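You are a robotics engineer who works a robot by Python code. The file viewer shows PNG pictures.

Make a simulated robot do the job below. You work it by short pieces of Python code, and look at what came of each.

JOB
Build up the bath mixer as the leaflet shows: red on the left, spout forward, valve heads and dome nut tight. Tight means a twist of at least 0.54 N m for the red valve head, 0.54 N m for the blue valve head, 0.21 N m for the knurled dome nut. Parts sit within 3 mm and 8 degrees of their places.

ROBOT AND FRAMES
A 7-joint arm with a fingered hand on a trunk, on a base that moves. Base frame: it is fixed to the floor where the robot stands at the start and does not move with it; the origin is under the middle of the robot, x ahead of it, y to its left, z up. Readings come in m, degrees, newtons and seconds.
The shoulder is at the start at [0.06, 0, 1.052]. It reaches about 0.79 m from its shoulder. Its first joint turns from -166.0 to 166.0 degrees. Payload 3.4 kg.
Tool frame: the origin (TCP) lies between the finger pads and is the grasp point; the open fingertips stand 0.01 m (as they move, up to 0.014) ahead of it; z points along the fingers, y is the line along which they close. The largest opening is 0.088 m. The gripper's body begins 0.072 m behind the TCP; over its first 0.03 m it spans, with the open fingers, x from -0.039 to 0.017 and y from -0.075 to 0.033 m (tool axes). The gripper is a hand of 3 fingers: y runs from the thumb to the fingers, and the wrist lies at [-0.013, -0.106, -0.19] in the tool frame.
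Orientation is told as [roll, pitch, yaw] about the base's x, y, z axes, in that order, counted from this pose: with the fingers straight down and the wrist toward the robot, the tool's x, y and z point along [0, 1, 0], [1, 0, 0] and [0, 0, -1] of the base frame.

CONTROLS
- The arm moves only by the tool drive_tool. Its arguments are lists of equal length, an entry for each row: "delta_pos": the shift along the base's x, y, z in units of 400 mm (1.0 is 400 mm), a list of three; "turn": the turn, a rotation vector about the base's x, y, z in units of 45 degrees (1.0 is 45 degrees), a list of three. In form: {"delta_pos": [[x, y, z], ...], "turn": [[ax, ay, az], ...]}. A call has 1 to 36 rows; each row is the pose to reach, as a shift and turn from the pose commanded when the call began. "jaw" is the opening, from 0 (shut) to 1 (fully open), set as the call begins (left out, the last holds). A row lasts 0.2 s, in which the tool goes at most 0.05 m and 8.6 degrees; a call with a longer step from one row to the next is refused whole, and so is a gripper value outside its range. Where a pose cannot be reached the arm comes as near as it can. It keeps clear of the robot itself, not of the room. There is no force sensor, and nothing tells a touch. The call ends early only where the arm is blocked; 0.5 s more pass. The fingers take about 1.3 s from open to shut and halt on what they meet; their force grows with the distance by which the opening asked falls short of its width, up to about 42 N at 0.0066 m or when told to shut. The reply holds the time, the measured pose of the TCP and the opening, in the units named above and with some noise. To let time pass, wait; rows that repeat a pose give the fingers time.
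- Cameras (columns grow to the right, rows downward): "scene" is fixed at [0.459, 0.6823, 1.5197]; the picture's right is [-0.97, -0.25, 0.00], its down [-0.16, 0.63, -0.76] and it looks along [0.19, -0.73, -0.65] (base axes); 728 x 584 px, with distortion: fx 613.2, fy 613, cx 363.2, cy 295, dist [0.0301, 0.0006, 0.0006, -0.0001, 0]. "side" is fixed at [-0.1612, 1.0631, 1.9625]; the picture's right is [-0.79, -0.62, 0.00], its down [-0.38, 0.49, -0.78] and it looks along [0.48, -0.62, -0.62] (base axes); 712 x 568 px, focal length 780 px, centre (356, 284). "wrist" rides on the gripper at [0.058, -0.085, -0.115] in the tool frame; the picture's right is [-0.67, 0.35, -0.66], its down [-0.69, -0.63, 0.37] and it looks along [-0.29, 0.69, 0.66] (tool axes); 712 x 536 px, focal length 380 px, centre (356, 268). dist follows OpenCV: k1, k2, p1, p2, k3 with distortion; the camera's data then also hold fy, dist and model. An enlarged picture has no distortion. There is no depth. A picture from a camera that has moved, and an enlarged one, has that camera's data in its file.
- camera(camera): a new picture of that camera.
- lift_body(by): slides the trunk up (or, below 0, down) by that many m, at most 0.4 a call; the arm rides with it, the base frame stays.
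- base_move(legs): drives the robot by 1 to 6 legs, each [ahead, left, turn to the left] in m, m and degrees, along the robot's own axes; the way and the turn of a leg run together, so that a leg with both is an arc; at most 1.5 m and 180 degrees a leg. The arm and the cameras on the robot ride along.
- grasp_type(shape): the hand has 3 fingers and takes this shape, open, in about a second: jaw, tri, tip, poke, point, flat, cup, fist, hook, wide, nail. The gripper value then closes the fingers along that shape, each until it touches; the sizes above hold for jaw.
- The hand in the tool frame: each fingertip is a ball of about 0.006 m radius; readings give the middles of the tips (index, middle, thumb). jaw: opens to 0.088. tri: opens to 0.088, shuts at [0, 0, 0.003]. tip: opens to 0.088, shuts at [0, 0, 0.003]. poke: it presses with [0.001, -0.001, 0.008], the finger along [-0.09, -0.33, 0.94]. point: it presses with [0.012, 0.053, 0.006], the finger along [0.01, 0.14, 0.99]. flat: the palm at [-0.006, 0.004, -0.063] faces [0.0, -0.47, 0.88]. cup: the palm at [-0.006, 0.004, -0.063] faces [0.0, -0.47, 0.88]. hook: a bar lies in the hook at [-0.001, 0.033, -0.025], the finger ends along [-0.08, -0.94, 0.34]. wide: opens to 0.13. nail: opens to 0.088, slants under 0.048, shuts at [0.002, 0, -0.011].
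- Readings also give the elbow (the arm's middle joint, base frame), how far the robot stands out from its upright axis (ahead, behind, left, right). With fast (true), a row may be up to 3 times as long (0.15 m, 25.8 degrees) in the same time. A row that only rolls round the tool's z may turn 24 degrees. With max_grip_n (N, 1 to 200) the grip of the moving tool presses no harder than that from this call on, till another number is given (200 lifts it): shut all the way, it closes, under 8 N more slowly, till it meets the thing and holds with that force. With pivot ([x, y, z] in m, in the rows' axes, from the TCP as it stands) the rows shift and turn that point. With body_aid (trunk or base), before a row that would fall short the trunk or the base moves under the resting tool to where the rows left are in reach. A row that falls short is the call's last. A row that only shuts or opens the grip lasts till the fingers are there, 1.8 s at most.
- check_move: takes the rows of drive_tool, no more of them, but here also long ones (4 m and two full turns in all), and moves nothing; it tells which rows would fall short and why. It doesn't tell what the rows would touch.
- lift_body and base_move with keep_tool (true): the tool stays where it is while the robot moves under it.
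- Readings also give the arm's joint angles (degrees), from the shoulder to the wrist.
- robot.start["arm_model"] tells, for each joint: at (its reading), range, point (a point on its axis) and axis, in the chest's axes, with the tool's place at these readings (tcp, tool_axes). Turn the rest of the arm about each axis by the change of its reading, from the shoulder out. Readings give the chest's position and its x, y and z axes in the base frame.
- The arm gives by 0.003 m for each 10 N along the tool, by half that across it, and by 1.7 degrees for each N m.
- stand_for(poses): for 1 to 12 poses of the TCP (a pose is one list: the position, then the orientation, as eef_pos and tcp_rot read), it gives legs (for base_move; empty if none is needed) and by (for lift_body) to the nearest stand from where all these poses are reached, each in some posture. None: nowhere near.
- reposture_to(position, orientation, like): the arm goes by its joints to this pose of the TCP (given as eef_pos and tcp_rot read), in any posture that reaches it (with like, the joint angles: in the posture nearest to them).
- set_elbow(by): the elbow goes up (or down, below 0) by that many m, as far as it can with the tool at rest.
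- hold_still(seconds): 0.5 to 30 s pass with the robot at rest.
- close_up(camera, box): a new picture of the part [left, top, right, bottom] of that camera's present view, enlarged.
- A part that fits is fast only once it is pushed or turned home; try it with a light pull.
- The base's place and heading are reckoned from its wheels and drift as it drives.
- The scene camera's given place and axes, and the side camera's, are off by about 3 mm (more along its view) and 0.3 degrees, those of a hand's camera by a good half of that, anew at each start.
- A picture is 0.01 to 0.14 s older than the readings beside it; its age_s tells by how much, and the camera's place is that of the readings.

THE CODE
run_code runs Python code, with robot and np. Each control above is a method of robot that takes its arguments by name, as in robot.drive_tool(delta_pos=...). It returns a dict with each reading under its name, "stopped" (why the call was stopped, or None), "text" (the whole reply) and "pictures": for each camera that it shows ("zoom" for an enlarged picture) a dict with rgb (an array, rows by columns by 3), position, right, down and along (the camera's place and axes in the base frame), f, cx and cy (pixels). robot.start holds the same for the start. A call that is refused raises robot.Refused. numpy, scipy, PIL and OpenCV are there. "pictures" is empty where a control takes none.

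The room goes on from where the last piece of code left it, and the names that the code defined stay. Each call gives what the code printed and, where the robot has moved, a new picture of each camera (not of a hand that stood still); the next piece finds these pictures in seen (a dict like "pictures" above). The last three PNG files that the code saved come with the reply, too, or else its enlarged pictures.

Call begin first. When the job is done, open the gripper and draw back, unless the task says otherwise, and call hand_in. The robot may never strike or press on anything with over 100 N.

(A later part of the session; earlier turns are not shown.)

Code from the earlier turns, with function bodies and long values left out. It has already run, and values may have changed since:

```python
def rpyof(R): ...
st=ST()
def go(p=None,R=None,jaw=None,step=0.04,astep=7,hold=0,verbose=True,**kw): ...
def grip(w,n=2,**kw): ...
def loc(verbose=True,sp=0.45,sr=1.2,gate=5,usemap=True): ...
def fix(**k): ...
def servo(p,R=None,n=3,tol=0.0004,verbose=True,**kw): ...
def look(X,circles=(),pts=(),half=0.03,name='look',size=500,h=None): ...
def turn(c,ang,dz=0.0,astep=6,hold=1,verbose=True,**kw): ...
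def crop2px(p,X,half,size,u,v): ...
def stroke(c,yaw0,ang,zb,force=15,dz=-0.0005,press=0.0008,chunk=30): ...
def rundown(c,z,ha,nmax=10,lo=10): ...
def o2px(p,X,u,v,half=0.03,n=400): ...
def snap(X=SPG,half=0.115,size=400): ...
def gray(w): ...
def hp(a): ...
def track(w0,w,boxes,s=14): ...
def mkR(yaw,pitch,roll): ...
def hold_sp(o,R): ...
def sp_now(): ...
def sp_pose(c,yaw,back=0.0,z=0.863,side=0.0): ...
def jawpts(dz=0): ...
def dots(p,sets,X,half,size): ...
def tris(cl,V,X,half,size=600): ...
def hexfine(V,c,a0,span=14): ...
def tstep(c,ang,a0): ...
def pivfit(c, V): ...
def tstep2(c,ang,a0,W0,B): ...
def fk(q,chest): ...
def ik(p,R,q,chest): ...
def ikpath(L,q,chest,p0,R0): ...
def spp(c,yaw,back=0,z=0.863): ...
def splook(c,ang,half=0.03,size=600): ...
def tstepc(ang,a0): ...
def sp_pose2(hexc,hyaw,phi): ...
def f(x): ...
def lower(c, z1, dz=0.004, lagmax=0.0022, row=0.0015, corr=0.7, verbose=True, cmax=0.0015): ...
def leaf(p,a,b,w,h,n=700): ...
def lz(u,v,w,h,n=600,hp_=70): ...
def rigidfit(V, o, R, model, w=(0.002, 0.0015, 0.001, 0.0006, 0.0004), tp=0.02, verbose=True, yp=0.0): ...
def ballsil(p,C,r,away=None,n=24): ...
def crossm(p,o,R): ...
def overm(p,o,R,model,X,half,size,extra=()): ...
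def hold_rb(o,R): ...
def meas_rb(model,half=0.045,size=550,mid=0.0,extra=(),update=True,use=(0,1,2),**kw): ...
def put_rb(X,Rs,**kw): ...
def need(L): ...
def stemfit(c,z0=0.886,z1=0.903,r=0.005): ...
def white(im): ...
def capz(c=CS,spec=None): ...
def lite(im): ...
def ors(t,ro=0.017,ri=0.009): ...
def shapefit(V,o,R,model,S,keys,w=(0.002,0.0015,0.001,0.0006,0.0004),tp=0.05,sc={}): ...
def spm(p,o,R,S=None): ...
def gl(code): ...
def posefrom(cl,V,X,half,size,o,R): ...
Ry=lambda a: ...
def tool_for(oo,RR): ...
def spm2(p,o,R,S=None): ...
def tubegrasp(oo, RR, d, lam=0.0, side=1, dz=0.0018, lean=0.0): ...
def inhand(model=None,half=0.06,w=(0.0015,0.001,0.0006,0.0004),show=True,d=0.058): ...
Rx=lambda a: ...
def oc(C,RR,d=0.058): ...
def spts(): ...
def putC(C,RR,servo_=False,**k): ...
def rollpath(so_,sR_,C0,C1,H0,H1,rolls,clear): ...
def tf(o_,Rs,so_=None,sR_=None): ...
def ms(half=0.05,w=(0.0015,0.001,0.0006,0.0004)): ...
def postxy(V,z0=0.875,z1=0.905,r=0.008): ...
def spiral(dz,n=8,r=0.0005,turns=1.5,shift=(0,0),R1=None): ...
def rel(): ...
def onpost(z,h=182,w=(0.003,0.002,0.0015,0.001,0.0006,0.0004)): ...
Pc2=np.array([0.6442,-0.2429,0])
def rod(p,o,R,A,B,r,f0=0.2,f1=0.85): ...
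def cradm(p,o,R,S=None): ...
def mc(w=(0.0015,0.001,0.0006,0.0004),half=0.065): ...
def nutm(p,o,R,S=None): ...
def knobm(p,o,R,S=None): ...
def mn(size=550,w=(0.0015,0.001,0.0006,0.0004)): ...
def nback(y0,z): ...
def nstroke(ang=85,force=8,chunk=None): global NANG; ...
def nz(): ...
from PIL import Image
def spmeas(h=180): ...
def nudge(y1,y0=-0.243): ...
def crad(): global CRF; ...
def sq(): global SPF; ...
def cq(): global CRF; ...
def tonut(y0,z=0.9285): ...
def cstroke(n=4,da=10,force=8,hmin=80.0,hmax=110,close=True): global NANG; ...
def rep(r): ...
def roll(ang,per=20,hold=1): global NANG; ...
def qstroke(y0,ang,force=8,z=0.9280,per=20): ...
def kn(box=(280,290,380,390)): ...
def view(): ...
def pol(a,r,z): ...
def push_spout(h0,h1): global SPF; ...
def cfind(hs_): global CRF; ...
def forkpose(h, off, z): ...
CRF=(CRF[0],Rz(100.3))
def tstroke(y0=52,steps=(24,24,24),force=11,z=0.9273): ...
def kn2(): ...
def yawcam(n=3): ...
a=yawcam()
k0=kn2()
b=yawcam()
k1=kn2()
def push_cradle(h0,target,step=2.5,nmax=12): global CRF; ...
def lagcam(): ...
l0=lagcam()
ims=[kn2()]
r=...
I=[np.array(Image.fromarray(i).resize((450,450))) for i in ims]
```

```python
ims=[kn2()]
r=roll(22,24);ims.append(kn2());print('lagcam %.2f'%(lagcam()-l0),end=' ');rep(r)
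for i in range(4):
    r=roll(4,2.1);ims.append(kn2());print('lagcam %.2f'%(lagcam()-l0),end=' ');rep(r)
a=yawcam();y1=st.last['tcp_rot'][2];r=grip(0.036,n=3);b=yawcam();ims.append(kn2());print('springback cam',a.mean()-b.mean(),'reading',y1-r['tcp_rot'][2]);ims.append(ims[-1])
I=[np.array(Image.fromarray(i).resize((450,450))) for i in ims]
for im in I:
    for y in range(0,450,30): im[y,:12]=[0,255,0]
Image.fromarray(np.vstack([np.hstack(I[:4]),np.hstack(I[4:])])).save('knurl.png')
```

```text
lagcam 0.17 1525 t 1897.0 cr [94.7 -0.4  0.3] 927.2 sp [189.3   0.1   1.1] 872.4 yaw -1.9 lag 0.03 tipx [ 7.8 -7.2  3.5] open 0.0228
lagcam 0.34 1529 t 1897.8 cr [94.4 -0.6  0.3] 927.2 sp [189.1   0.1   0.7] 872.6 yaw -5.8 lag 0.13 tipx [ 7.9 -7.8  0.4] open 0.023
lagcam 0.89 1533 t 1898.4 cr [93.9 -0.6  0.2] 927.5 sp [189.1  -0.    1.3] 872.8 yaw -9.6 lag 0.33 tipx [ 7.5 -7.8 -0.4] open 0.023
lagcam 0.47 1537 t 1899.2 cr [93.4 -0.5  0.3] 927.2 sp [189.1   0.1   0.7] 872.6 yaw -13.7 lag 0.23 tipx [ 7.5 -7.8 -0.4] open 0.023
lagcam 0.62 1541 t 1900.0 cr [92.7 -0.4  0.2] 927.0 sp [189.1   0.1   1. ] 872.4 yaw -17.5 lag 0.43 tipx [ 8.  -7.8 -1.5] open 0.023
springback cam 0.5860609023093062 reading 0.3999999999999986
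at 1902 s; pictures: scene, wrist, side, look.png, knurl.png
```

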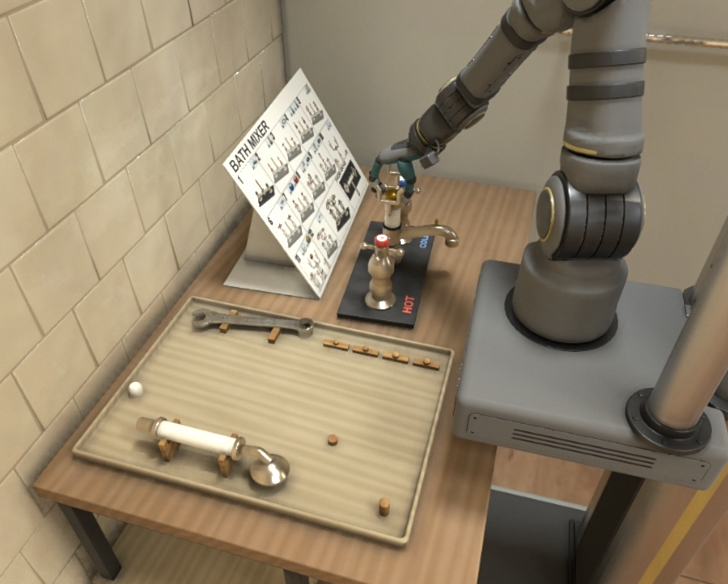

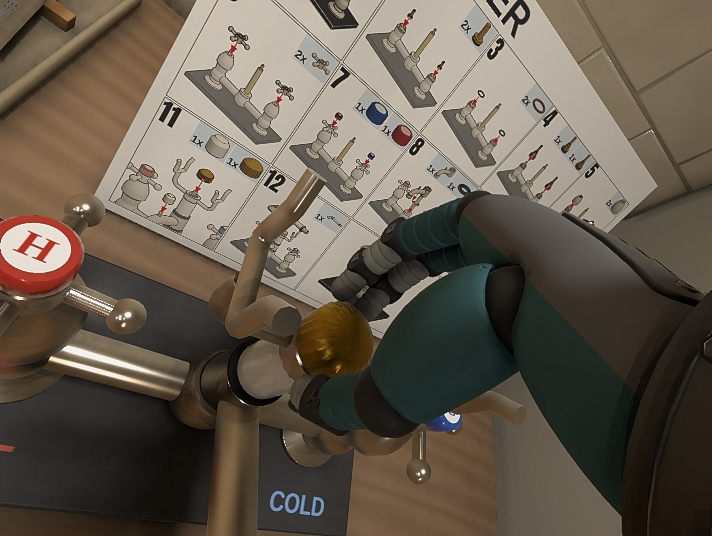

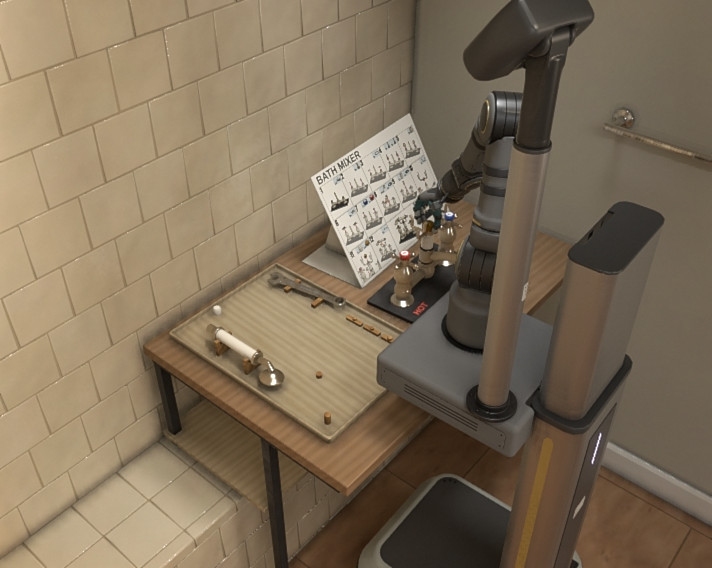

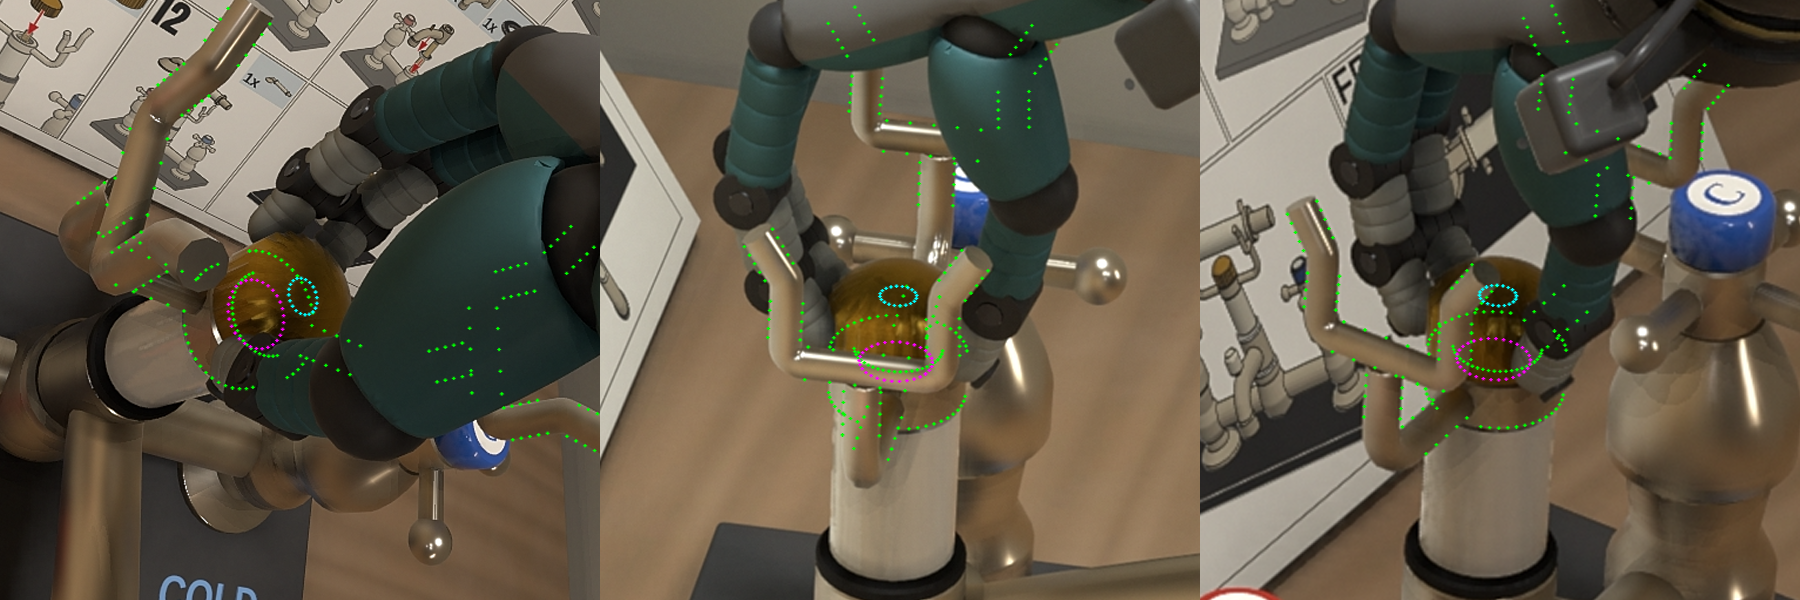

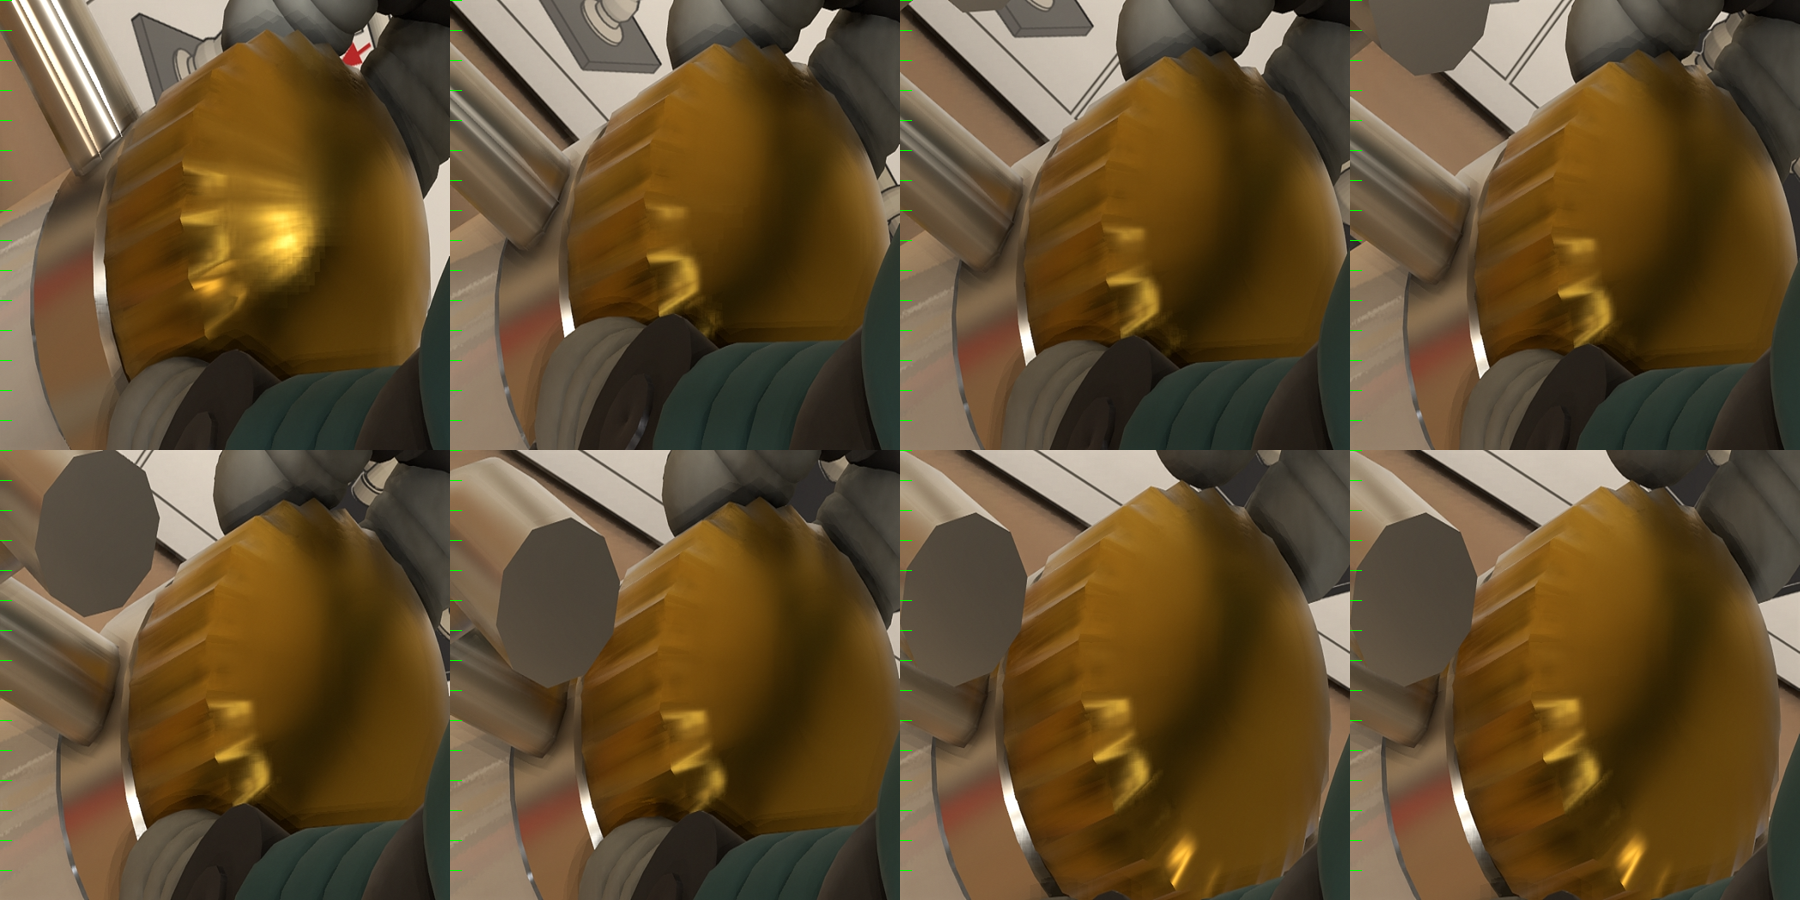

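```python
def gauge(y0=45,force=24,n=6,da=3.5,z=0.9270,first=0):
    fix(verbose=False)
    cur=rpyof(st.R)[2];turn(Pc2,(y0-cur)*0.5,astep=8,verbose=False,hold=0);tonut(y0,z);rep(st.last)
    ya=st.last['tcp_rot'][2]-rpyof(st.R)[2];l0=lagcam()
    grip(0.019,n=2,max_grip_n=12);r=grip(0.019,n=2,max_grip_n=force)
    ims=[kn2()];print('closed lagcam %.2f'%(lagcam()-l0),r['opening'],r['fingertips'])
    for i in range(n):
        r=roll(da if (i or not first) else first,2.1 if (i or not first) else 8);ims.append(kn2());print('lagcam %.2f'%(lagcam()-l0),end=' ');rep(r)
        t=np.array(r['fingertips'])
        if abs(t[2,0])>0.0045: print('thumb rolls');break
    a=yawcam();y1=st.last['tcp_rot'][2];r=grip(0.036,n=3);b=yawcam();ims.append(kn2());print('springback cam %.2f'%(a.mean()-b.mean()),'reading %.2f'%(y1-r['tcp_rot'][2]))
    while len(ims)<8: ims.append(ims[-1]*0)
    I=[np.array(Image.fromarray(i).resize((450,450))) for i in ims[:8]]
    for im in I:
        for y in range(0,450,30): im[y,:12]=[0,255,0]
    Image.fromarray(np.vstack([np.hstack(I[:4]),np.hstack(I[4:])])).save('knurl.png')
gauge()
```

```text
1541 t 1904.6 cr [93.2 -0.2  0.3] 927.4 sp [189.5   0.2   0.5] 872.2 yaw 45.0 lag -0.14 tipx [ 7.1 -6.9 -0.3] open 0.0367
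closed lagcam 0.11 0.0205 [[0.007, 0.0173, 0.0023], [-0.0082, 0.0171, 0.003], [-0.0008, -0.0171, 0.0018]]
lagcam 0.32 1544.5 t 1908.0 cr [93.1 -0.3  0.5] 927.4 sp [189.5   0.2   0.5] 872.5 yaw 41.9 lag 0.26 tipx [ 7.  -7.1 -1.5] open 0.0214
lagcam 0.18 1548.0 t 1909.2 cr [92.6 -0.3  0.5] 927.3 sp [189.1   0.2   0.2] 872.4 yaw 38.2 lag 0.06 tipx [ 7.7 -6.4 -1.5] open 0.0214
lagcam 0.23 1551.5 t 1910.4 cr [92.1 -0.4  0.5] 927.1 sp [189.2   0.1   0.4] 872.2 yaw 34.9 lag 0.26 tipx [ 8.4 -7.6 -1.5] open 0.0217
lagcam 0.31 1555.0 t 1911.6 cr [92.  -0.1  0.6] 927.3 sp [188.9   0.    0.1] 872.2 yaw 31.5 lag 0.36 tipx [ 6.7 -7.6  0.1] open 0.0223
lagcam 0.36 1558.5 t 1912.5 cr [92.  -0.6  0.5] 927.1 sp [188.8   0.   -0.1] 872.2 yaw 28.0 lag 0.36 tipx [ 6.7 -7.6 -0.7] open 0.0212
lagcam 0.45 1562.0 t 1913.3 cr [91.7 -0.5  0.5] 927.2 sp [188.8   0.    0.2] 872.3 yaw 24.5 lag 0.36 tipx [ 6.7 -6.9 -0.9] open 0.0211
springback cam 0.40 reading 0.30
at 1915 s; pictures: scene, wrist, side, look.png, knurl.png
```

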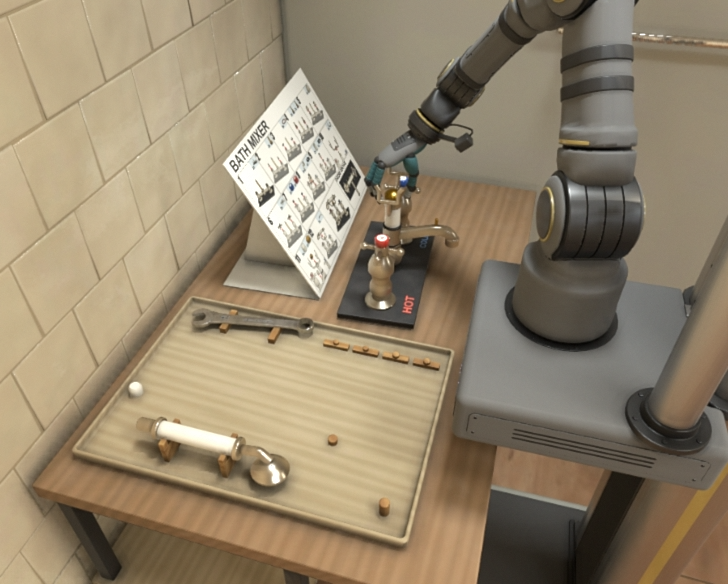

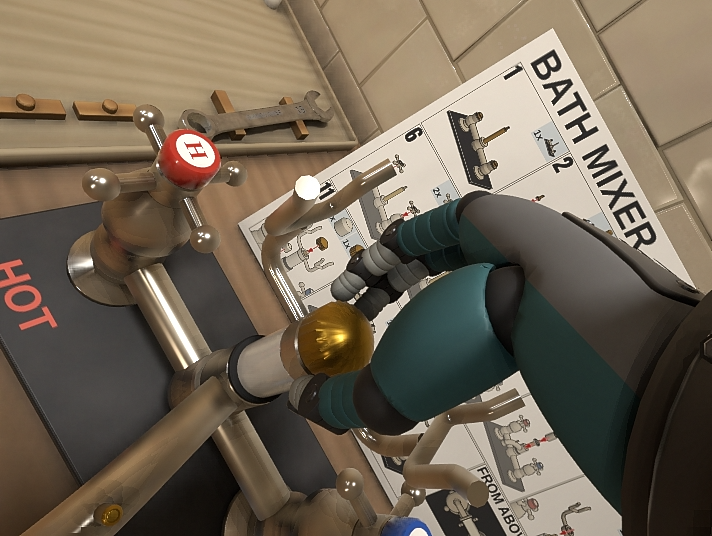

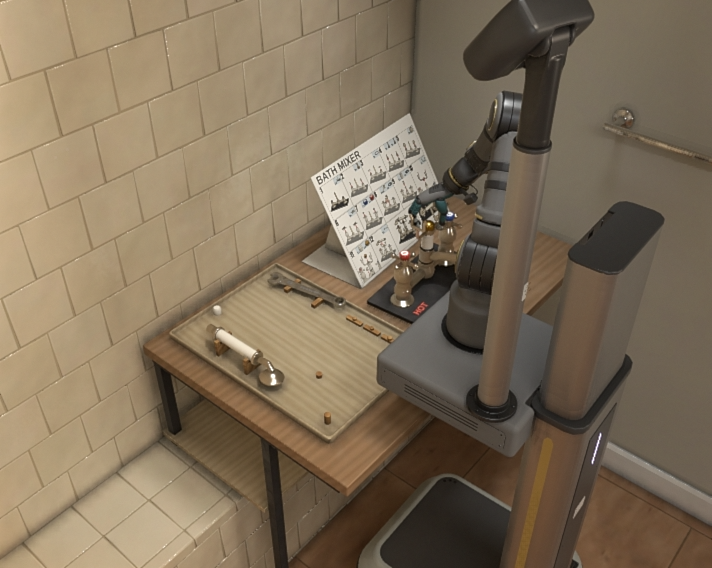

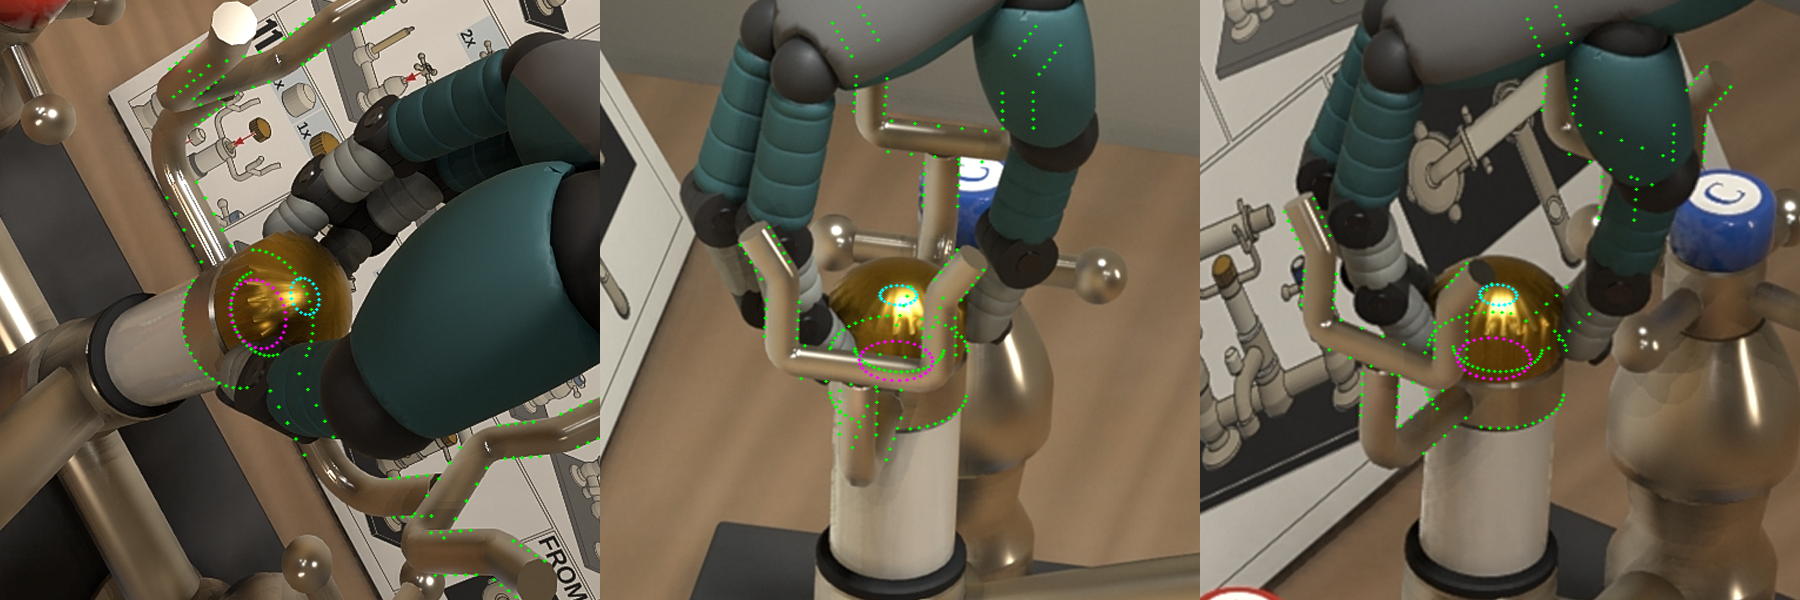

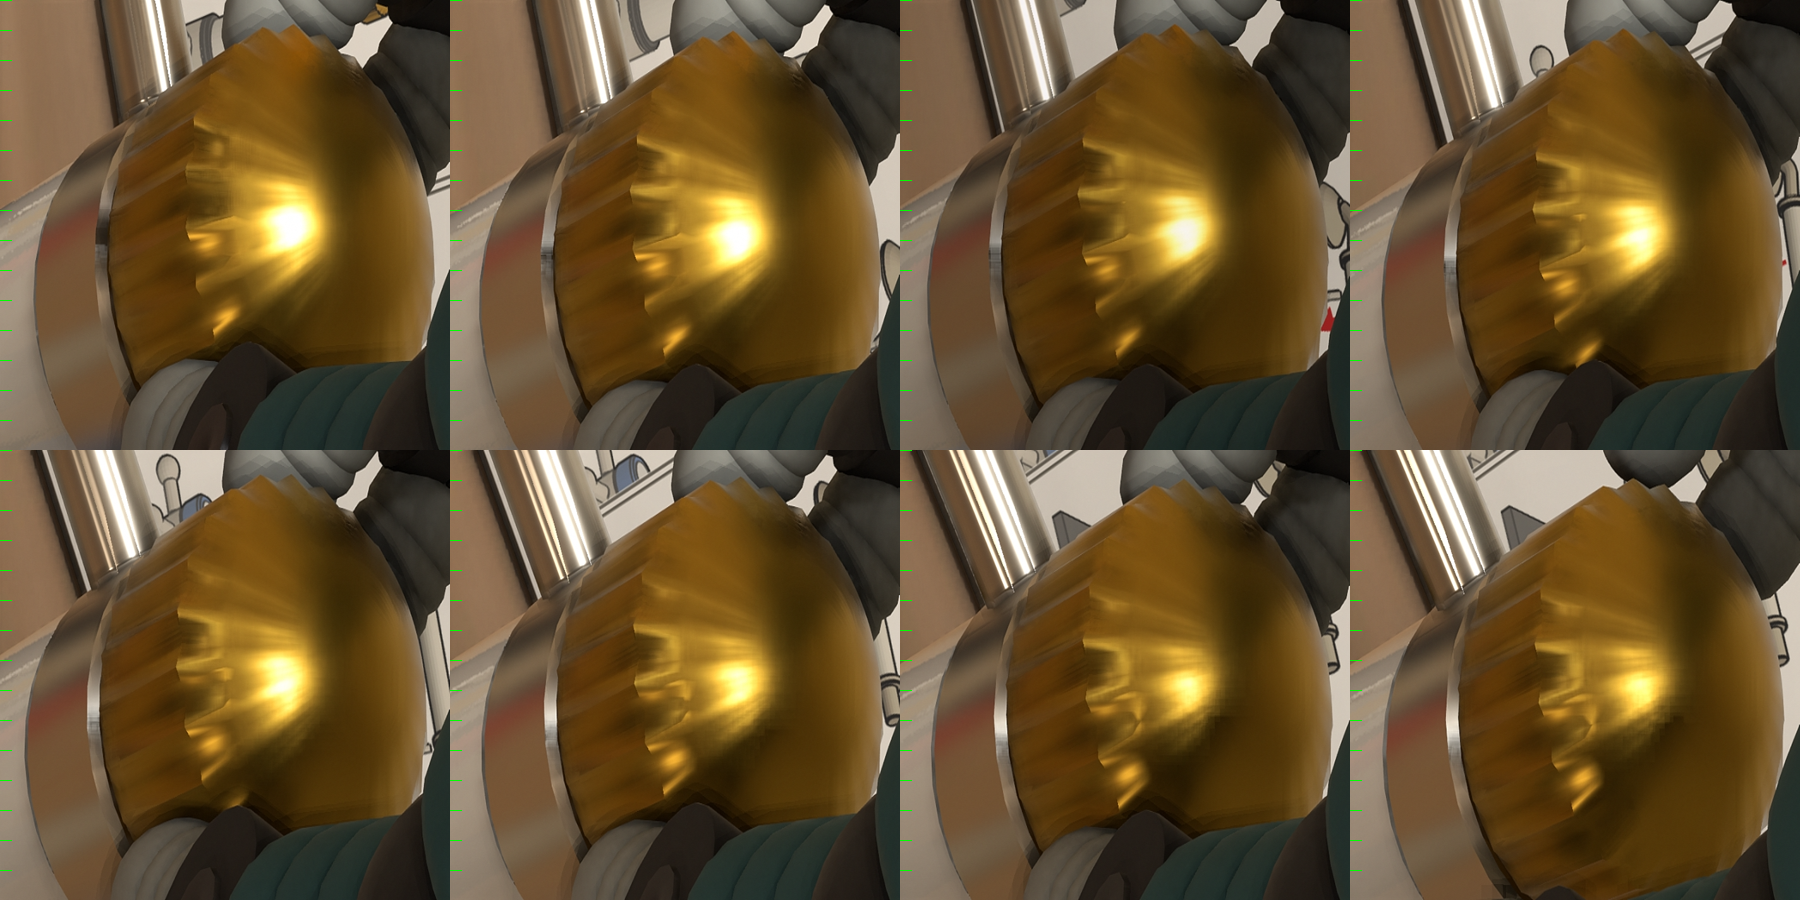

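```python
def gauge(y0=45,force=24,n=6,da=3.5,z=0.9270,first=0,w=0.008):
    fix(verbose=False)
    cur=rpyof(st.R)[2];turn(Pc2,(y0-cur)*0.5,astep=8,verbose=False,hold=0);tonut(y0,z);rep(st.last)
    ya=st.last['tcp_rot'][2]-rpyof(st.R)[2];l0=lagcam()
    grip(w,n=2,max_grip_n=10);r=grip(w,n=3,max_grip_n=force)
    ims=[kn2()];print('closed lagcam %.2f'%(lagcam()-l0),r['opening'],r['fingertips'],np.round((st.mp-st.p)*1e3,1))
    for i in range(n):
        r=roll(da if (i or not first) else first,2.1 if (i or not first) else 8);ims.append(kn2());print('lagcam %.2f'%(lagcam()-l0),end=' ');rep(r)
        t=np.array(r['fingertips'])
        if abs(t[2,0])>0.0045: print('thumb rolls');break
    look(Pc2+[0,0,0.935],half=0.035,name='gap',size=600)
    a=yawcam();y1=st.last['tcp_rot'][2];r=grip(0.036,n=3);b=yawcam();ims.append(kn2());print('springback cam %.2f'%(a.mean()-b.mean()),'reading %.2f'%(y1-r['tcp_rot'][2]))
    while len(ims)<8: ims.append(ims[-1]*0)
    I=[np.array(Image.fromarray(i).resize((450,450))) for i in ims[:8]]
    for im in I:
        for y in range(0,450,30): im[y,:12]=[0,255,0]
    Image.fromarray(np.vstack([np.hstack(I[:4]),np.hstack(I[4:])])).save('knurl.png')
gauge(force=34)
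```

```text
1562.0 t 1917.3 cr [92.3 -0.3  0.4] 927.0 sp [189.4   0.2   0.6] 872.1 yaw 45.0 lag 0.00 tipx [ 6.2 -7.  -0.1] open 0.036
closed lagcam -0.06 0.0188 [[0.0064, 0.0167, 0.0038], [-0.0085, 0.0171, 0.0037], [-0.0015, -0.0177, 0.0017]] [-0.4  0.  -0.2]
lagcam 0.04 1565.5 t 1920.5 cr [93.  -0.2  0.3] 927.4 sp [189.4   0.1   0.2] 872.3 yaw 41.5 lag 0.00 tipx [ 8.9 -9.2 -1.5] open 0.0166
lagcam 0.82 1569.0 t 1921.2 cr [91.5 -0.4  0.4] 926.8 sp [188.8   0.2   0.5] 872.8 yaw 38.6 lag 0.60 tipx [  0.2 -12.6  -3. ] open 0.0184
lagcam 0.71 1572.5 t 1921.9 cr [92.1 -0.   0.6] 927.3 sp [188.7  -0.1   0.2] 872.6 yaw 34.9 lag 0.40 tipx [ 0.3 -7.8 -3. ] open 0.0171
lagcam 0.25 1576.0 t 1922.7 cr [92.1 -0.2  0.4] 927.2 sp [188.9   0.1   0.3] 872.5 yaw 31.2 lag 0.20 tipx [ 0.3 -7.9 -3.9] open 0.017
lagcam -0.21 1579.5 t 1923.9 cr [92.3 -0.5  0.3] 926.8 sp [189.1   0.2  -0.4] 872.0 yaw 27.3 lag -0.20 tipx [ 10.4 -10.4  -4.7] open 0.0095
thumb rolls
springback cam -0.43 reading -0.20
at 1926 s; pictures: scene, wrist, side, look.png, gap.png, knurl.png
```

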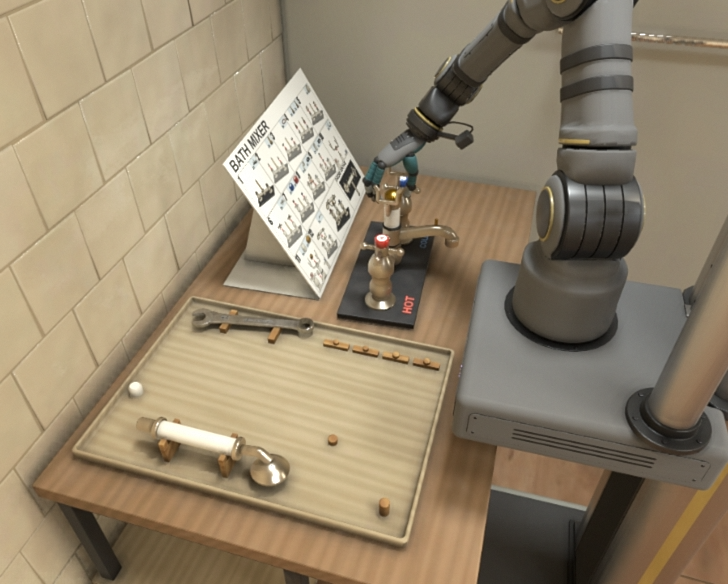

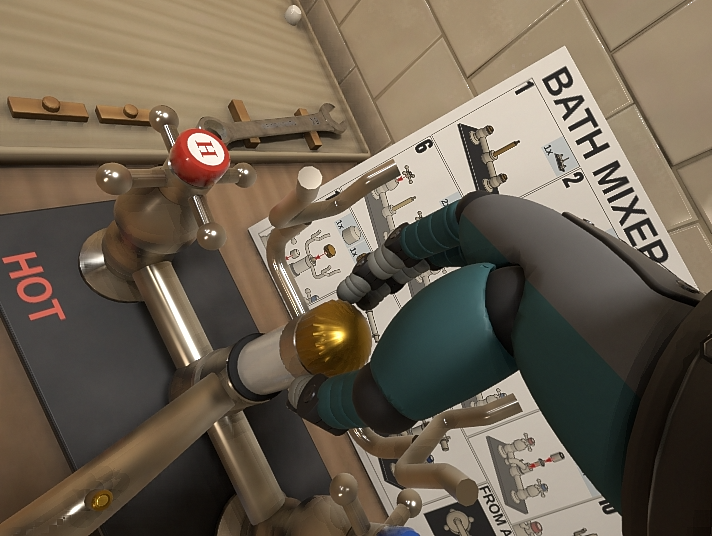

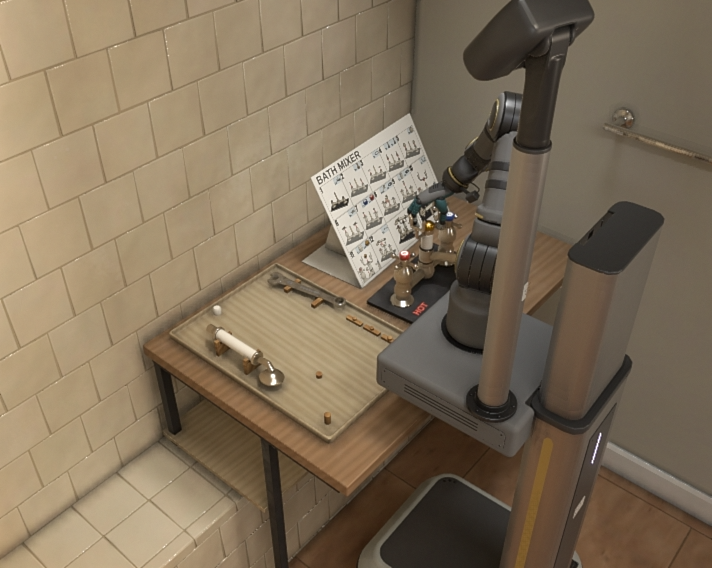

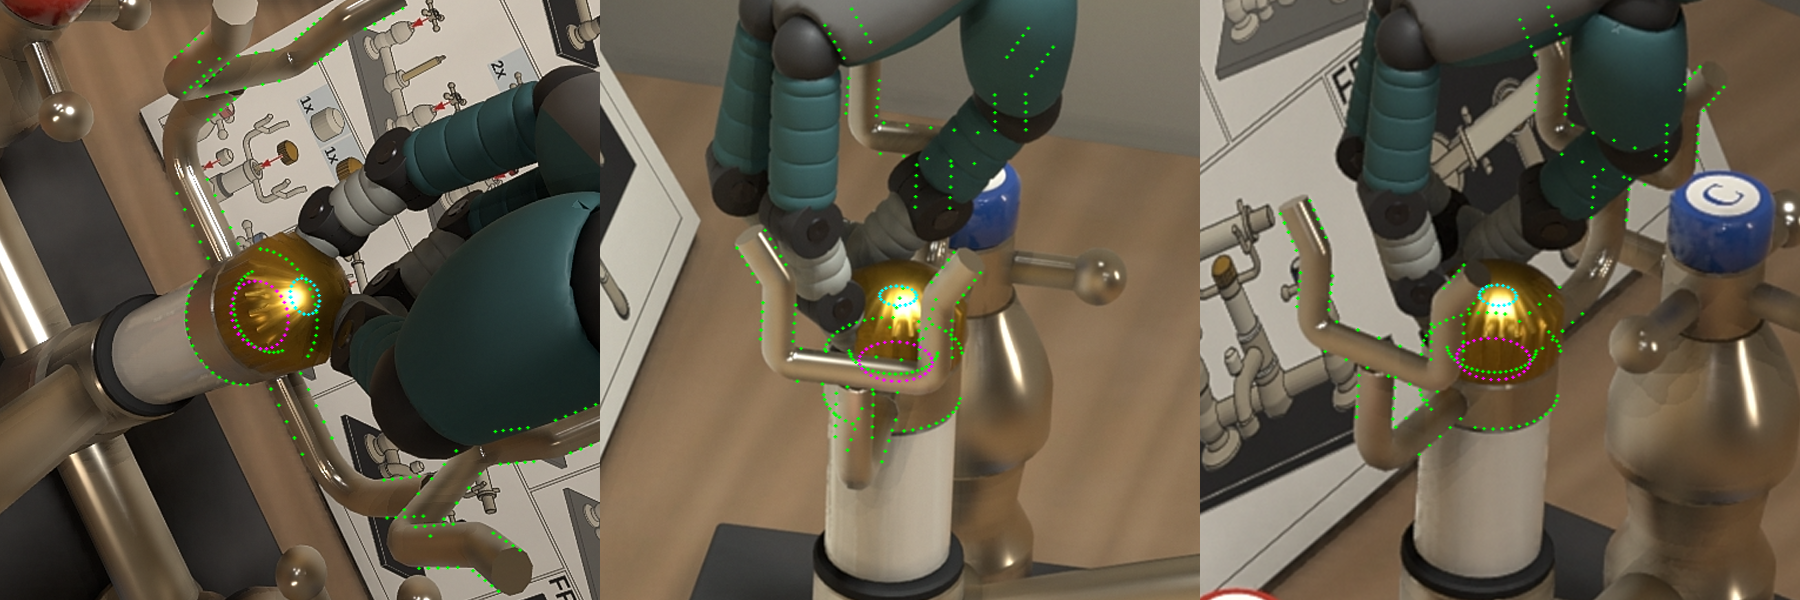

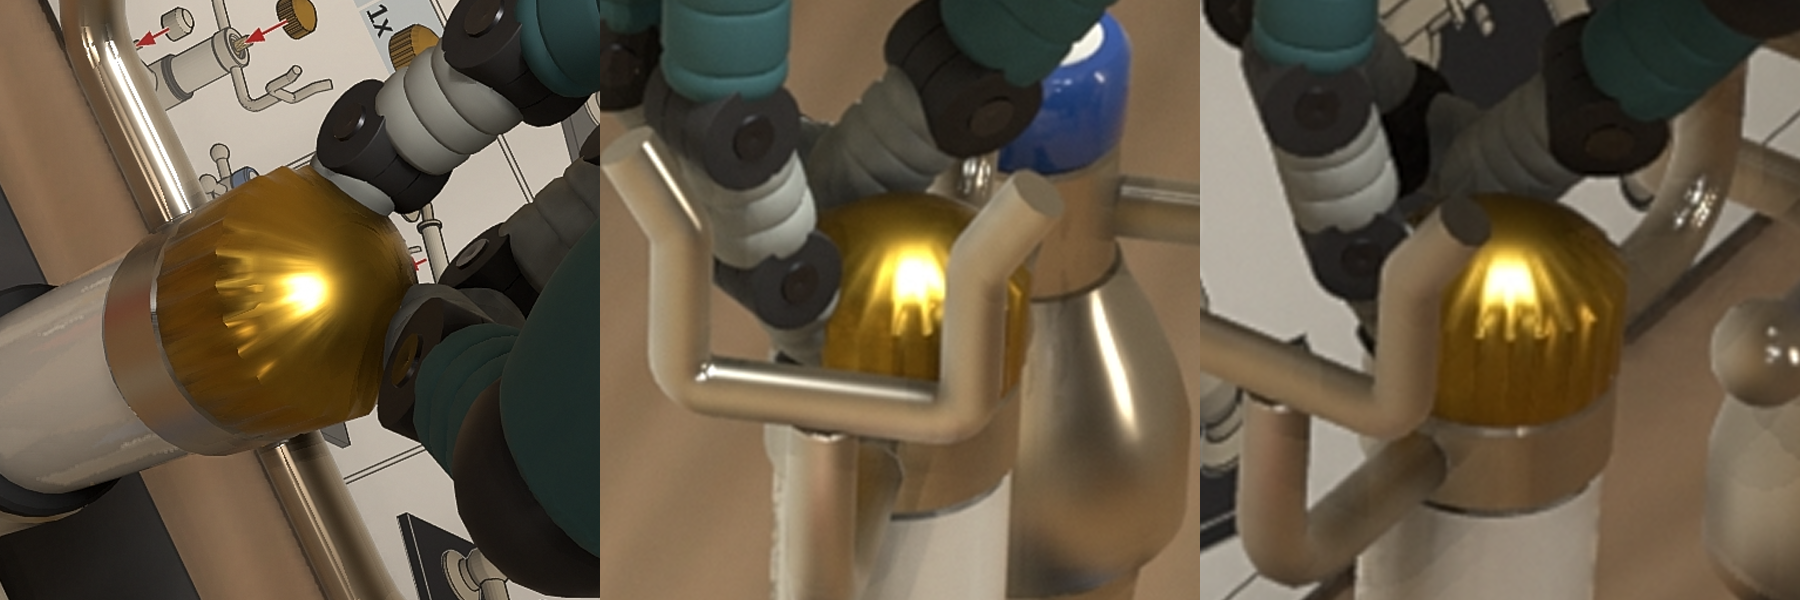

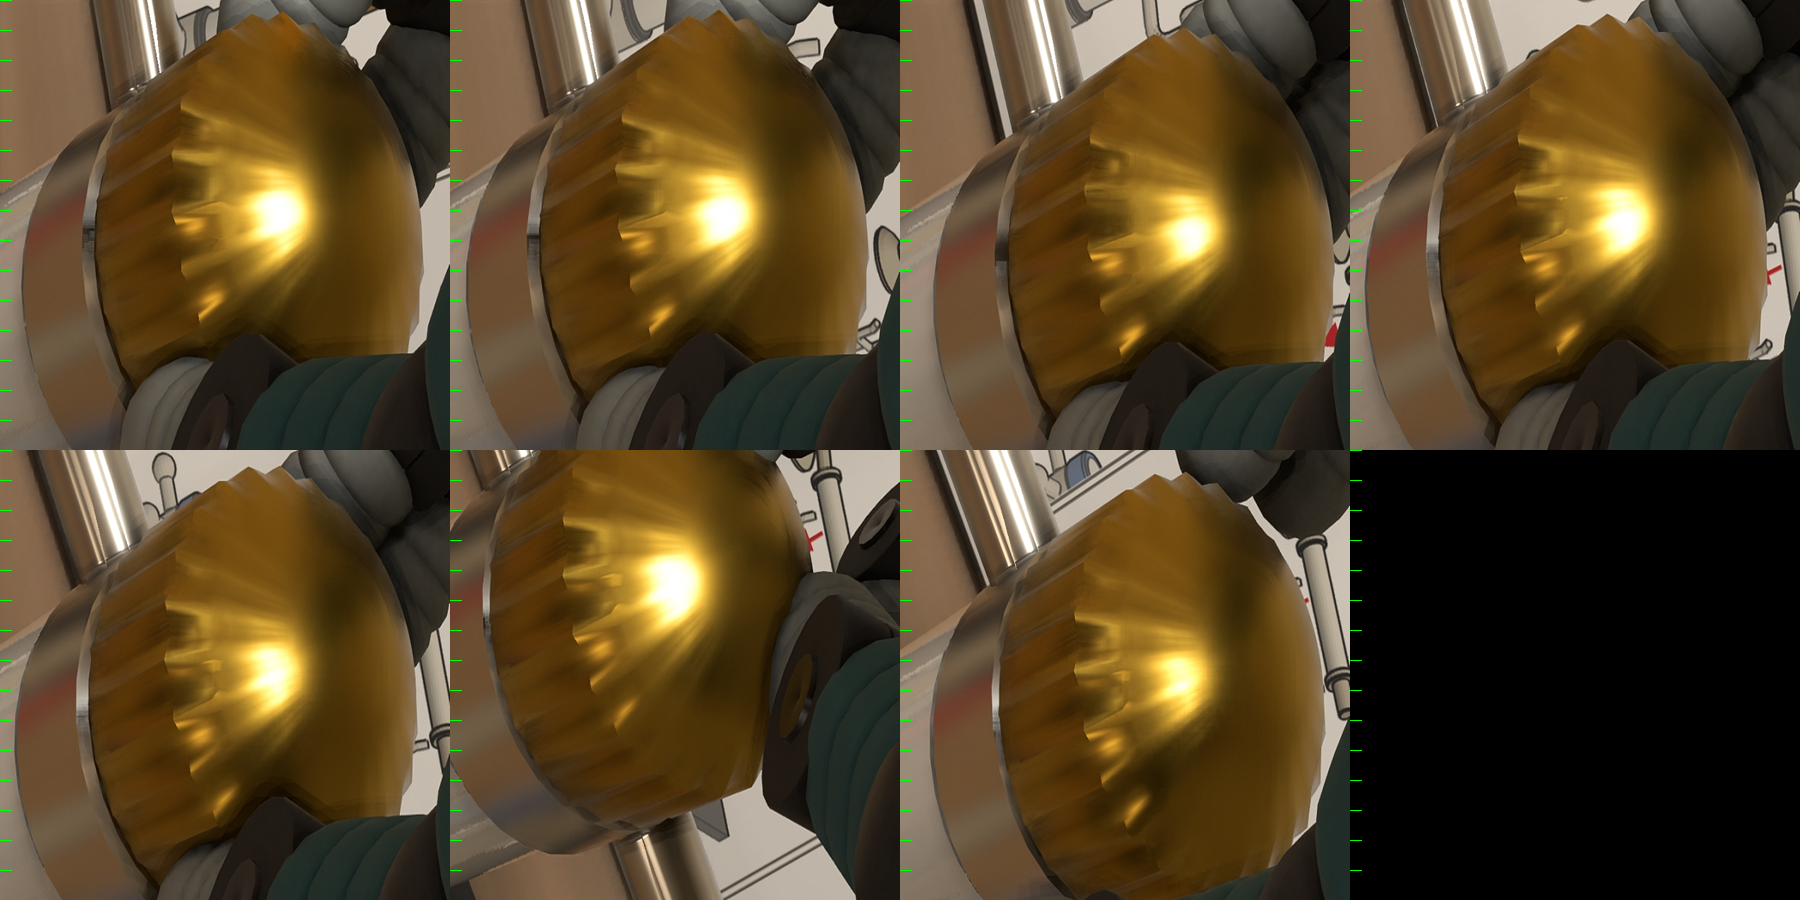

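```python
print(st.last['fingertips']);fix(verbose=False);go(st.p+[0,0,0.085],step=0.02,verbose=False)
r=robot.grasp_type(shape='tri');st.last=r;print(r['fingertips'],r['opening'])
r=grip(0.036,n=2,max_grip_n=10);print(r['fingertips'])
hc,hs=view()
def knurl_abs():
    V=look(Pc2+[0,0,0.935],half=0.02,name=None);return V
V=look(Pc2+[0,0,0.933],half=0.02,name='gap',size=600)
```

```text
[[0.005, 0.0246, 0.0039], [-0.0065, 0.0268, 0.004], [-0.0001, -0.0248, 0.0024]]
[[0.0066, 0.0473, 0.0037], [-0.0067, 0.0488, 0.0021], [-0.0003, -0.048, 0.0012]] 0.0807
[[0.007, 0.0241, 0.0035], [-0.0072, 0.024, 0.0028], [0.0003, -0.0224, 0.002]]
VIEW cradle [91.8  -0.5   0.26] 926.6 spout [189.27   0.14   0.29] 871.9
at 1932 s; pictures: scene, wrist, side, look.png, gap.png
```

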